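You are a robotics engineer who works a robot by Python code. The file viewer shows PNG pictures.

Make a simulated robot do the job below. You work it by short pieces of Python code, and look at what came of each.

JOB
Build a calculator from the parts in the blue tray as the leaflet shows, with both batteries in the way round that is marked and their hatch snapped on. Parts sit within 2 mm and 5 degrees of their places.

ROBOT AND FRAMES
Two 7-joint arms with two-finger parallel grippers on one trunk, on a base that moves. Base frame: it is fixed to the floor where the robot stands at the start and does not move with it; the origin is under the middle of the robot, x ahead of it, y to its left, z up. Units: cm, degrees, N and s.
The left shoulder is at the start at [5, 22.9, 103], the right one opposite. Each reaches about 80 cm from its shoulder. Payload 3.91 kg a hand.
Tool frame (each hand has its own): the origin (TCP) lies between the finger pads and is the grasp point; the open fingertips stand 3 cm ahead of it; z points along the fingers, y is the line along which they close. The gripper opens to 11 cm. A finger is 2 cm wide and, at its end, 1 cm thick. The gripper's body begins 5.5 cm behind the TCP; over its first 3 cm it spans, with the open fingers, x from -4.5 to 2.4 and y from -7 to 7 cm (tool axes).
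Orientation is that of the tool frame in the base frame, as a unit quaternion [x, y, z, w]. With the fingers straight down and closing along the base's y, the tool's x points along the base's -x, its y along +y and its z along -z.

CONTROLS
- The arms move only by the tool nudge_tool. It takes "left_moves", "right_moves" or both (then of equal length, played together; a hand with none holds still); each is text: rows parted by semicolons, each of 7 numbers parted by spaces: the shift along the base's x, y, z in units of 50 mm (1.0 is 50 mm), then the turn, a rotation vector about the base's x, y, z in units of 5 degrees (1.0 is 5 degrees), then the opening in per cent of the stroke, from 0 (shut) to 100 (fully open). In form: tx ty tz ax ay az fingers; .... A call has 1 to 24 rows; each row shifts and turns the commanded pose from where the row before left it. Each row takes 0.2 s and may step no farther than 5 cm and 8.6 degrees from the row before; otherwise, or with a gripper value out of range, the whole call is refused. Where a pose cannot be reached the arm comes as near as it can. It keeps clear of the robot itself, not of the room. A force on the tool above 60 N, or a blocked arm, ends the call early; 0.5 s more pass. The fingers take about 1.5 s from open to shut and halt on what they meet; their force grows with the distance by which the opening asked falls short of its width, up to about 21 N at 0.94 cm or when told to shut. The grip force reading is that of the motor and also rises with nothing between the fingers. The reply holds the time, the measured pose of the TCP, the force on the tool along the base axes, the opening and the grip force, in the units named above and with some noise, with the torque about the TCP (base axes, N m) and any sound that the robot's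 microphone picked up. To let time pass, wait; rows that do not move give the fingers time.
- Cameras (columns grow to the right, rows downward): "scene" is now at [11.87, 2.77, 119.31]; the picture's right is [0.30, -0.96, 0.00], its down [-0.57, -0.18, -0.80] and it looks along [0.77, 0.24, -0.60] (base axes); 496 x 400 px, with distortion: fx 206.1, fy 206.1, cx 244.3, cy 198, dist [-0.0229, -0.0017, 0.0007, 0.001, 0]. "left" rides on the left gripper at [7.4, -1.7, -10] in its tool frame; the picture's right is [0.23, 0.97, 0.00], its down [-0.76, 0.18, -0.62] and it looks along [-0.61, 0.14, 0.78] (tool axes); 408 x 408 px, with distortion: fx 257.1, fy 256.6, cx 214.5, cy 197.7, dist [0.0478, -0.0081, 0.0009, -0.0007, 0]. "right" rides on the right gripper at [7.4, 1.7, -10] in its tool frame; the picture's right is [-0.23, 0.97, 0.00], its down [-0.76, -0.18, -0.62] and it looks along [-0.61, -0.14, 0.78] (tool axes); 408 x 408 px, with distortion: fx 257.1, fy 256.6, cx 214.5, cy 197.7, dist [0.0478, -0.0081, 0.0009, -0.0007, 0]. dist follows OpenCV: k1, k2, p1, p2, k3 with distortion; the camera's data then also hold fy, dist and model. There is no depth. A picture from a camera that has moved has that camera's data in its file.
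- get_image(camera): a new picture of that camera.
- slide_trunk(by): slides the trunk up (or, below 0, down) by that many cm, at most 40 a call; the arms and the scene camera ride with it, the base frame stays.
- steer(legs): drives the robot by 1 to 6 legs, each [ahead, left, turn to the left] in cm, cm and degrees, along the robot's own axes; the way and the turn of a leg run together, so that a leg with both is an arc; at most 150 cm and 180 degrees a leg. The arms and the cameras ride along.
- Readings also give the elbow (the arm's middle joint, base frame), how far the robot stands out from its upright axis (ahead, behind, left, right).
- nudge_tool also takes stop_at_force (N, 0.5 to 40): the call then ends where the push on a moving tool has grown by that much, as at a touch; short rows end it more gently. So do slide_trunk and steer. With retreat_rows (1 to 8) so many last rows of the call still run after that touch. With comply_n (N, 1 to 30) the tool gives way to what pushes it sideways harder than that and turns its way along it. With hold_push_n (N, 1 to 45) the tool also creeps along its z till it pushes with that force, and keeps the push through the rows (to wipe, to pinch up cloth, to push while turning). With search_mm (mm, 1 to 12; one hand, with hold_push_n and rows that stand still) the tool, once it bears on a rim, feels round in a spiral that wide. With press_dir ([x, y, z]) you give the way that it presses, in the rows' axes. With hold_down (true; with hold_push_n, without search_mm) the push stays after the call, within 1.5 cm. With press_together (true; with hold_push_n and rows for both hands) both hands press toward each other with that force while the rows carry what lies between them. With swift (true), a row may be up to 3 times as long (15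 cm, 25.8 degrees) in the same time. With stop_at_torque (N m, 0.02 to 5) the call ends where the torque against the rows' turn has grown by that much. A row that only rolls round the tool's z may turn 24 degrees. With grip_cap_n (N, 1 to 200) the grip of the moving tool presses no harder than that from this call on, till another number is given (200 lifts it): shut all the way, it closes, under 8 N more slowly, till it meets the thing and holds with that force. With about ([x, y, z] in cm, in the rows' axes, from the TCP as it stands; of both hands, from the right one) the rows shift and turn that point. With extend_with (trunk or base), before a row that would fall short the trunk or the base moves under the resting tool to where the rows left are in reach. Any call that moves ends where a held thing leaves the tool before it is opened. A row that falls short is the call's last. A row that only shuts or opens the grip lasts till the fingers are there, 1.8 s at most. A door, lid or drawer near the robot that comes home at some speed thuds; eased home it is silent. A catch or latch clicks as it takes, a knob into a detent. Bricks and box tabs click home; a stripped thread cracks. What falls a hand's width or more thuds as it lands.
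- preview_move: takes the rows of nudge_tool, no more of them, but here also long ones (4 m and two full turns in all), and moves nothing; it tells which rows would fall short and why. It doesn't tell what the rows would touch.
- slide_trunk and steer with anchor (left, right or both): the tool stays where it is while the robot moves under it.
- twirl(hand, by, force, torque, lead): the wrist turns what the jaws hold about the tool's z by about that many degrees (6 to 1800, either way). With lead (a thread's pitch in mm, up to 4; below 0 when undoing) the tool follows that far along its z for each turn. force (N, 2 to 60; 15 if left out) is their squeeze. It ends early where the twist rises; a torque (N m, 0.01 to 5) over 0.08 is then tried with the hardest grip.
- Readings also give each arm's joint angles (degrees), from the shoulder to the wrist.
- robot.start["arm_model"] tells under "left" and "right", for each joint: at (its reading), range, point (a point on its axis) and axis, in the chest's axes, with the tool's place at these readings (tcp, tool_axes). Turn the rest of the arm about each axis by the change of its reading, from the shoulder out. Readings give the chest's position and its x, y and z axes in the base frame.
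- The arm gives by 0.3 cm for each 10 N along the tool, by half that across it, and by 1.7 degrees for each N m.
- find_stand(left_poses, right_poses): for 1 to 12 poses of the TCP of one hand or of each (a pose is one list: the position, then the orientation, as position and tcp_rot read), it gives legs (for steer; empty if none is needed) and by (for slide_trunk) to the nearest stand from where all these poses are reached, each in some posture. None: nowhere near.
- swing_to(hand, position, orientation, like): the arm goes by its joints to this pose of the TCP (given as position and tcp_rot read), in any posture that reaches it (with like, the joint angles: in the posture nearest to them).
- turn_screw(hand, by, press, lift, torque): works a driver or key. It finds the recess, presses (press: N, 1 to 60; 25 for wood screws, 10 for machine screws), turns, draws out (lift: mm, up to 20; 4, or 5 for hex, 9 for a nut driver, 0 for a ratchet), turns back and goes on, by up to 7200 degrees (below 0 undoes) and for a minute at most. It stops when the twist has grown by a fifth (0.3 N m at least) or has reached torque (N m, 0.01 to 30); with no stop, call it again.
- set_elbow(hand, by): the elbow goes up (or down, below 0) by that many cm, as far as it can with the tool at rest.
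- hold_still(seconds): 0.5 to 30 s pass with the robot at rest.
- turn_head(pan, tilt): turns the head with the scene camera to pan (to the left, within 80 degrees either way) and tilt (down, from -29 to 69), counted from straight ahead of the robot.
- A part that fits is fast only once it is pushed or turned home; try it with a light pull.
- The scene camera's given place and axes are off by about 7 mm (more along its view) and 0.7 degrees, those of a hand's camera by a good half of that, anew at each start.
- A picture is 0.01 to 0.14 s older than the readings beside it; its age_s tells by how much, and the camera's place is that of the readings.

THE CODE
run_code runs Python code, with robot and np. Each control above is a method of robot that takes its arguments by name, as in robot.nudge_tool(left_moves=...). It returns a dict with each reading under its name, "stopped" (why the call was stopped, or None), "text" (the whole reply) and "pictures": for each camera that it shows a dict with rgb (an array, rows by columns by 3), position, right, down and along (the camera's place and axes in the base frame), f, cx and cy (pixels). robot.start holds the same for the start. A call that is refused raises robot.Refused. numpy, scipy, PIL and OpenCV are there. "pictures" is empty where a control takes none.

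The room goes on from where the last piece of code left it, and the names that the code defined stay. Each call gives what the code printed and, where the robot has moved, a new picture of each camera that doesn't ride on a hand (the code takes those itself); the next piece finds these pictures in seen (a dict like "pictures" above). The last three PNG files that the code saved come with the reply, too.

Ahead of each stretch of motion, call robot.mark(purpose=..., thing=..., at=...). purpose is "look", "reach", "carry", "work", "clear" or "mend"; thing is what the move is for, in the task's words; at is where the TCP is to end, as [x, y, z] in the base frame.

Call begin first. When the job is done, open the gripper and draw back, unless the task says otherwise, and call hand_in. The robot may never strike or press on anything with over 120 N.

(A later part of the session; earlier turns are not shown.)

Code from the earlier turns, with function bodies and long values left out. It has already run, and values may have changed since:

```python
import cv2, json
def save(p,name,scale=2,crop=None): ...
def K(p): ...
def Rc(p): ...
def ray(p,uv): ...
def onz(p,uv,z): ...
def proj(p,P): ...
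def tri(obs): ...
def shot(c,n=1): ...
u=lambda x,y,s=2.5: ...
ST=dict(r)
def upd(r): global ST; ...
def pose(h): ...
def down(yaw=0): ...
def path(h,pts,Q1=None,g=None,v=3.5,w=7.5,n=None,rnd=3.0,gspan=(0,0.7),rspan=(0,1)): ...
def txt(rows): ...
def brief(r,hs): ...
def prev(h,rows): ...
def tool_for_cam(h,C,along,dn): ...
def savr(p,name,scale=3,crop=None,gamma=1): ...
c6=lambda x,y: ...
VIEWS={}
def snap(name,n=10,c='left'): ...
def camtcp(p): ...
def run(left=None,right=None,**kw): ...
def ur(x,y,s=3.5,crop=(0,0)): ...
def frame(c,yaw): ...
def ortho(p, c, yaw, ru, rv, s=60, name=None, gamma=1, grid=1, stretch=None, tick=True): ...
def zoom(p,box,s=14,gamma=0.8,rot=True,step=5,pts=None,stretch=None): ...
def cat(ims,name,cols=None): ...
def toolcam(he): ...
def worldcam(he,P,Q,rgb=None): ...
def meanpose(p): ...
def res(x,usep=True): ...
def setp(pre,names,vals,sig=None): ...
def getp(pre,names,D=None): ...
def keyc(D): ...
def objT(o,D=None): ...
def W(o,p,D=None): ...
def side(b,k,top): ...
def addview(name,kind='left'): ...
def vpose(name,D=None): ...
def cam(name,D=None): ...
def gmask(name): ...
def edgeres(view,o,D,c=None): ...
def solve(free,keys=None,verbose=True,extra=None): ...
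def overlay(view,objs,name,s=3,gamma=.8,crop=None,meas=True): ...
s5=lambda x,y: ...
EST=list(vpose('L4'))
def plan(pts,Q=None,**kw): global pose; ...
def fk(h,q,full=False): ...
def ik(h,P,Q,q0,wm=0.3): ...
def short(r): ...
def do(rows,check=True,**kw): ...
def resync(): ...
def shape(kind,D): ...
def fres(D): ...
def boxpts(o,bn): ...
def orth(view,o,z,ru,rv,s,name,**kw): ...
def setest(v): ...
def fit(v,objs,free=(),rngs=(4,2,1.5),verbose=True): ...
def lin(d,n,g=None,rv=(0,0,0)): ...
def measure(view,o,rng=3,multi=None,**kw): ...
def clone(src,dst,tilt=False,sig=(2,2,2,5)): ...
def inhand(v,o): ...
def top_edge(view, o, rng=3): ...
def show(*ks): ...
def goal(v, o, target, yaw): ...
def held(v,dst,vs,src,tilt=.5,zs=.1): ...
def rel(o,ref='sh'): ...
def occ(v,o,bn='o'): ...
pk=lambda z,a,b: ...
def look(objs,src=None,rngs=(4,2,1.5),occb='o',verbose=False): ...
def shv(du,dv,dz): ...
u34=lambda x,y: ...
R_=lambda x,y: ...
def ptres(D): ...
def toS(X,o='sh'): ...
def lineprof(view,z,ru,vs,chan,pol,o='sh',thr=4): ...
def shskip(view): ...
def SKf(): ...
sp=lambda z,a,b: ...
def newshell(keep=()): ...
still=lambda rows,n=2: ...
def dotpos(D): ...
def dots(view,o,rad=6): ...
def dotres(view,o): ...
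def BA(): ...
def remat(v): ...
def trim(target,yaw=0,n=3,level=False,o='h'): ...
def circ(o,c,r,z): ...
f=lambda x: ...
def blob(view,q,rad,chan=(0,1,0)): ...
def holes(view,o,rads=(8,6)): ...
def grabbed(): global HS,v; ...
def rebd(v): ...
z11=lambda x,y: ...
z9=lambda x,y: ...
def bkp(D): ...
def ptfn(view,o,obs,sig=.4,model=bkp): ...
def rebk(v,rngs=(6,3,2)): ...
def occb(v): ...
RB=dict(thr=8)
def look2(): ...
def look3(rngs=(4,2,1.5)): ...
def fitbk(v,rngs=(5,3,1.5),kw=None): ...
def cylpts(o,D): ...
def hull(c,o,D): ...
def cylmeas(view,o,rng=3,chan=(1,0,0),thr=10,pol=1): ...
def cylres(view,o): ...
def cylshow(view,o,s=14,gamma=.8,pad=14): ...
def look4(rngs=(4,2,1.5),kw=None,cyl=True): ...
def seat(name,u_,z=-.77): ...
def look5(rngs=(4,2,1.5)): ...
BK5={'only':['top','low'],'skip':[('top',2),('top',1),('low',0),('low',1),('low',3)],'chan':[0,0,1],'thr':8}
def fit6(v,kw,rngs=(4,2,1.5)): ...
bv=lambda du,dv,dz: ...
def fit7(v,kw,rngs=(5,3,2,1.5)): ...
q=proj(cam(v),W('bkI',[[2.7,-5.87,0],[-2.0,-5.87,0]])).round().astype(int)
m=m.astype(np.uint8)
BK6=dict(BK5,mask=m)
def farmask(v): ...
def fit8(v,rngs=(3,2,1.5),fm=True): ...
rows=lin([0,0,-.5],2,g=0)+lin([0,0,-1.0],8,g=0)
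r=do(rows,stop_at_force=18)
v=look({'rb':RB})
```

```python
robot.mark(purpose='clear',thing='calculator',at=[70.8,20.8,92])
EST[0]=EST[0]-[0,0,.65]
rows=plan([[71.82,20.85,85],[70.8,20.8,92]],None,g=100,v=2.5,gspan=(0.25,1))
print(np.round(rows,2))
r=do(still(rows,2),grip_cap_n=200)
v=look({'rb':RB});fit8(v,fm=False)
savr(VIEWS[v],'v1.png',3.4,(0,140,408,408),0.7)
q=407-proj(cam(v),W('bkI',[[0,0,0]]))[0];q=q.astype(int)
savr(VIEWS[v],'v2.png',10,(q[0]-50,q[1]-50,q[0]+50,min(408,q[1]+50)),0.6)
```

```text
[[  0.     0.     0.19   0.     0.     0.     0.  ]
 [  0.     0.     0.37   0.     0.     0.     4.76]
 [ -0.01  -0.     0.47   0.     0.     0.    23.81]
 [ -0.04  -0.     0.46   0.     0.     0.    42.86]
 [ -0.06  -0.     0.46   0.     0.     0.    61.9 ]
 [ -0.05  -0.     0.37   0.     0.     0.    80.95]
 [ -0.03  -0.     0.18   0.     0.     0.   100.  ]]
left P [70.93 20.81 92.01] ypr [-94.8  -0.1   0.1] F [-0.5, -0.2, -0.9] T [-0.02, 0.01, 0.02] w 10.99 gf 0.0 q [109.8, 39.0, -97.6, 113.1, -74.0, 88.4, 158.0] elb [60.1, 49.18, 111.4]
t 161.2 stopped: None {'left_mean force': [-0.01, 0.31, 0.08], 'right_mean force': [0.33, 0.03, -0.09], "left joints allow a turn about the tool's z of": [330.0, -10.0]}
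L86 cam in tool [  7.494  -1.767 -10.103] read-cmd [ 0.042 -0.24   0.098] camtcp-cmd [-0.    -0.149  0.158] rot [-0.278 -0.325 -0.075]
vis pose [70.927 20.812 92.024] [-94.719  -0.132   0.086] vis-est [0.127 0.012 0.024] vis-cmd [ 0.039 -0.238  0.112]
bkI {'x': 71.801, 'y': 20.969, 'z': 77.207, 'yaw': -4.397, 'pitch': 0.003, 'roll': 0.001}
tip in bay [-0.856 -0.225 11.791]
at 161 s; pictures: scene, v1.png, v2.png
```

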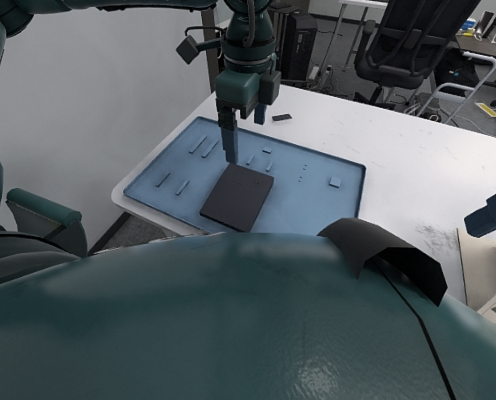

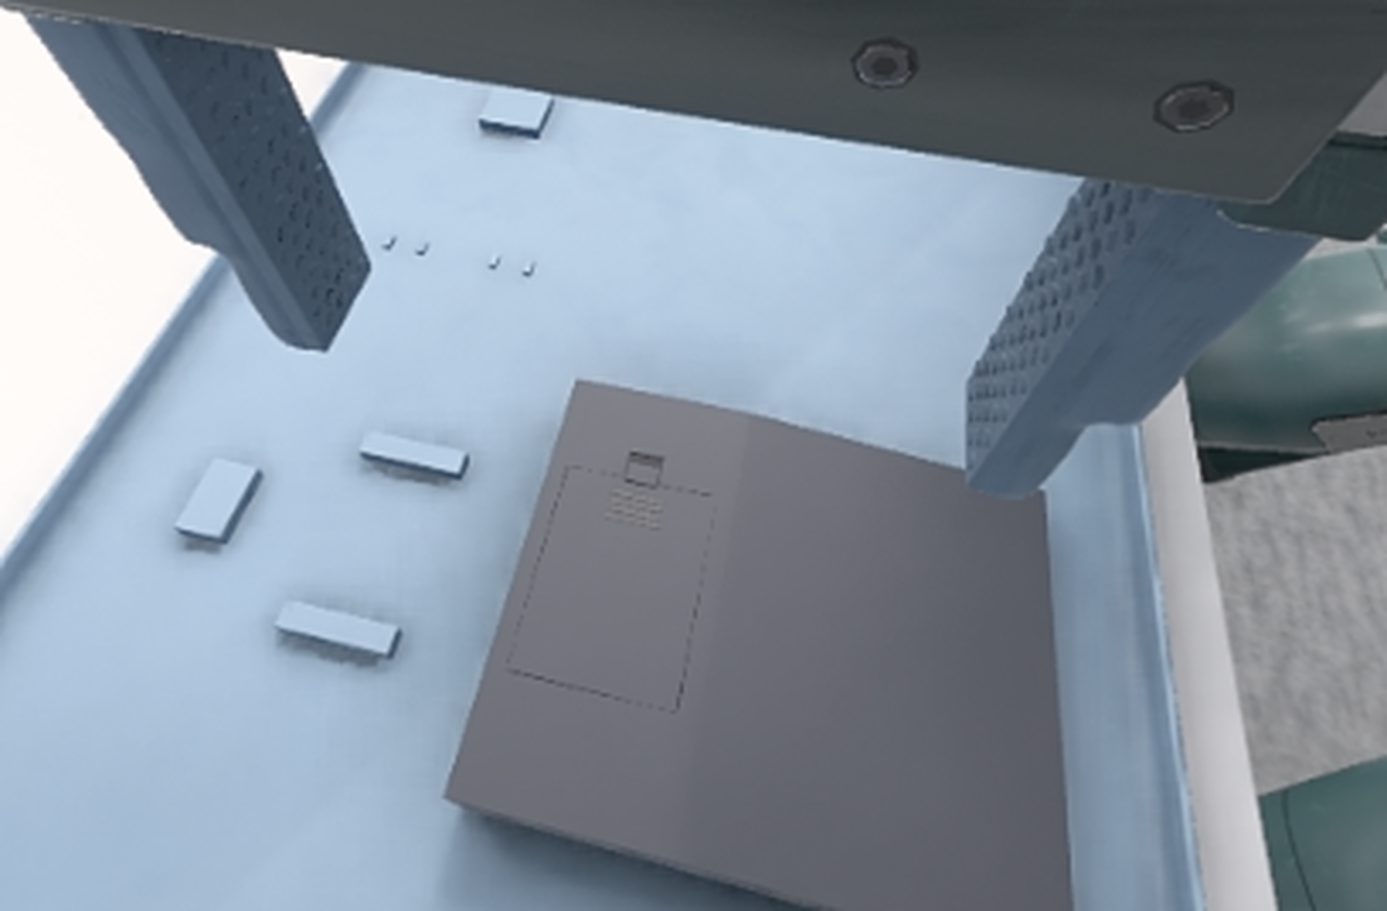

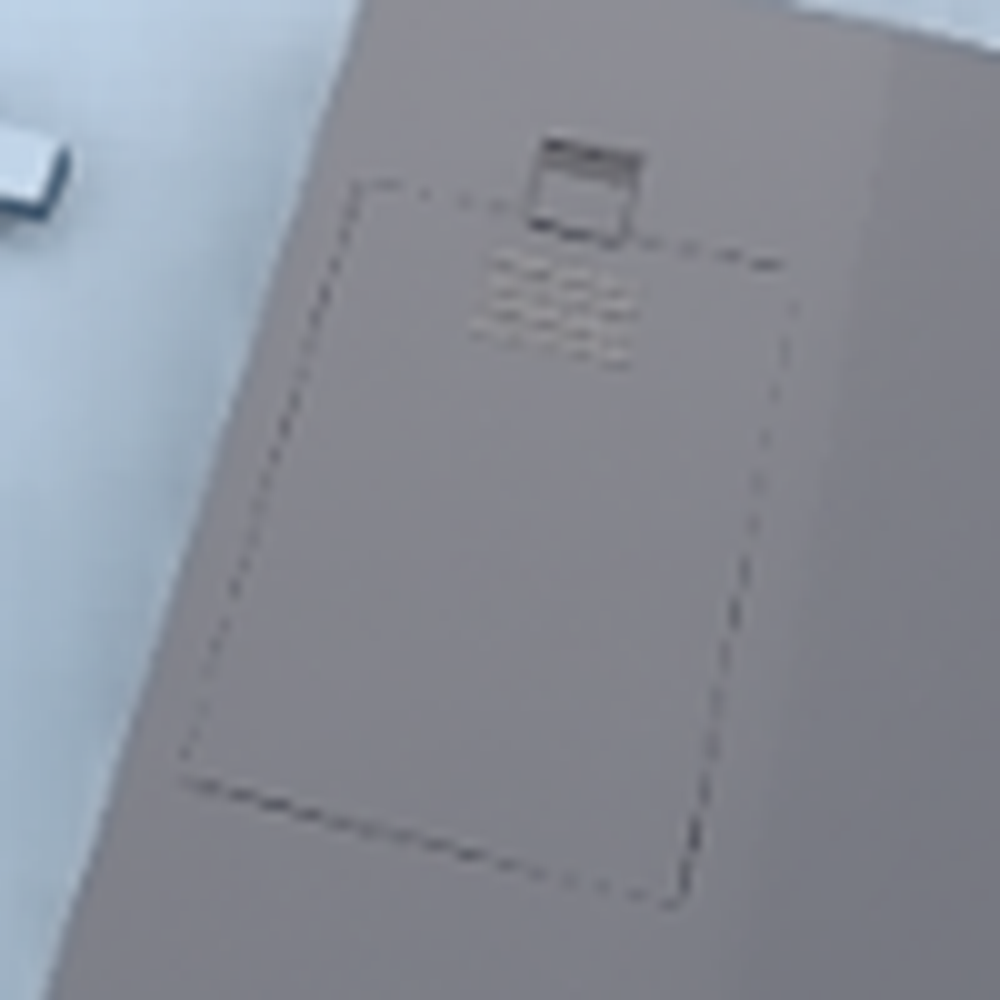

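Request:
hand_in()

```text
Handed in.
```

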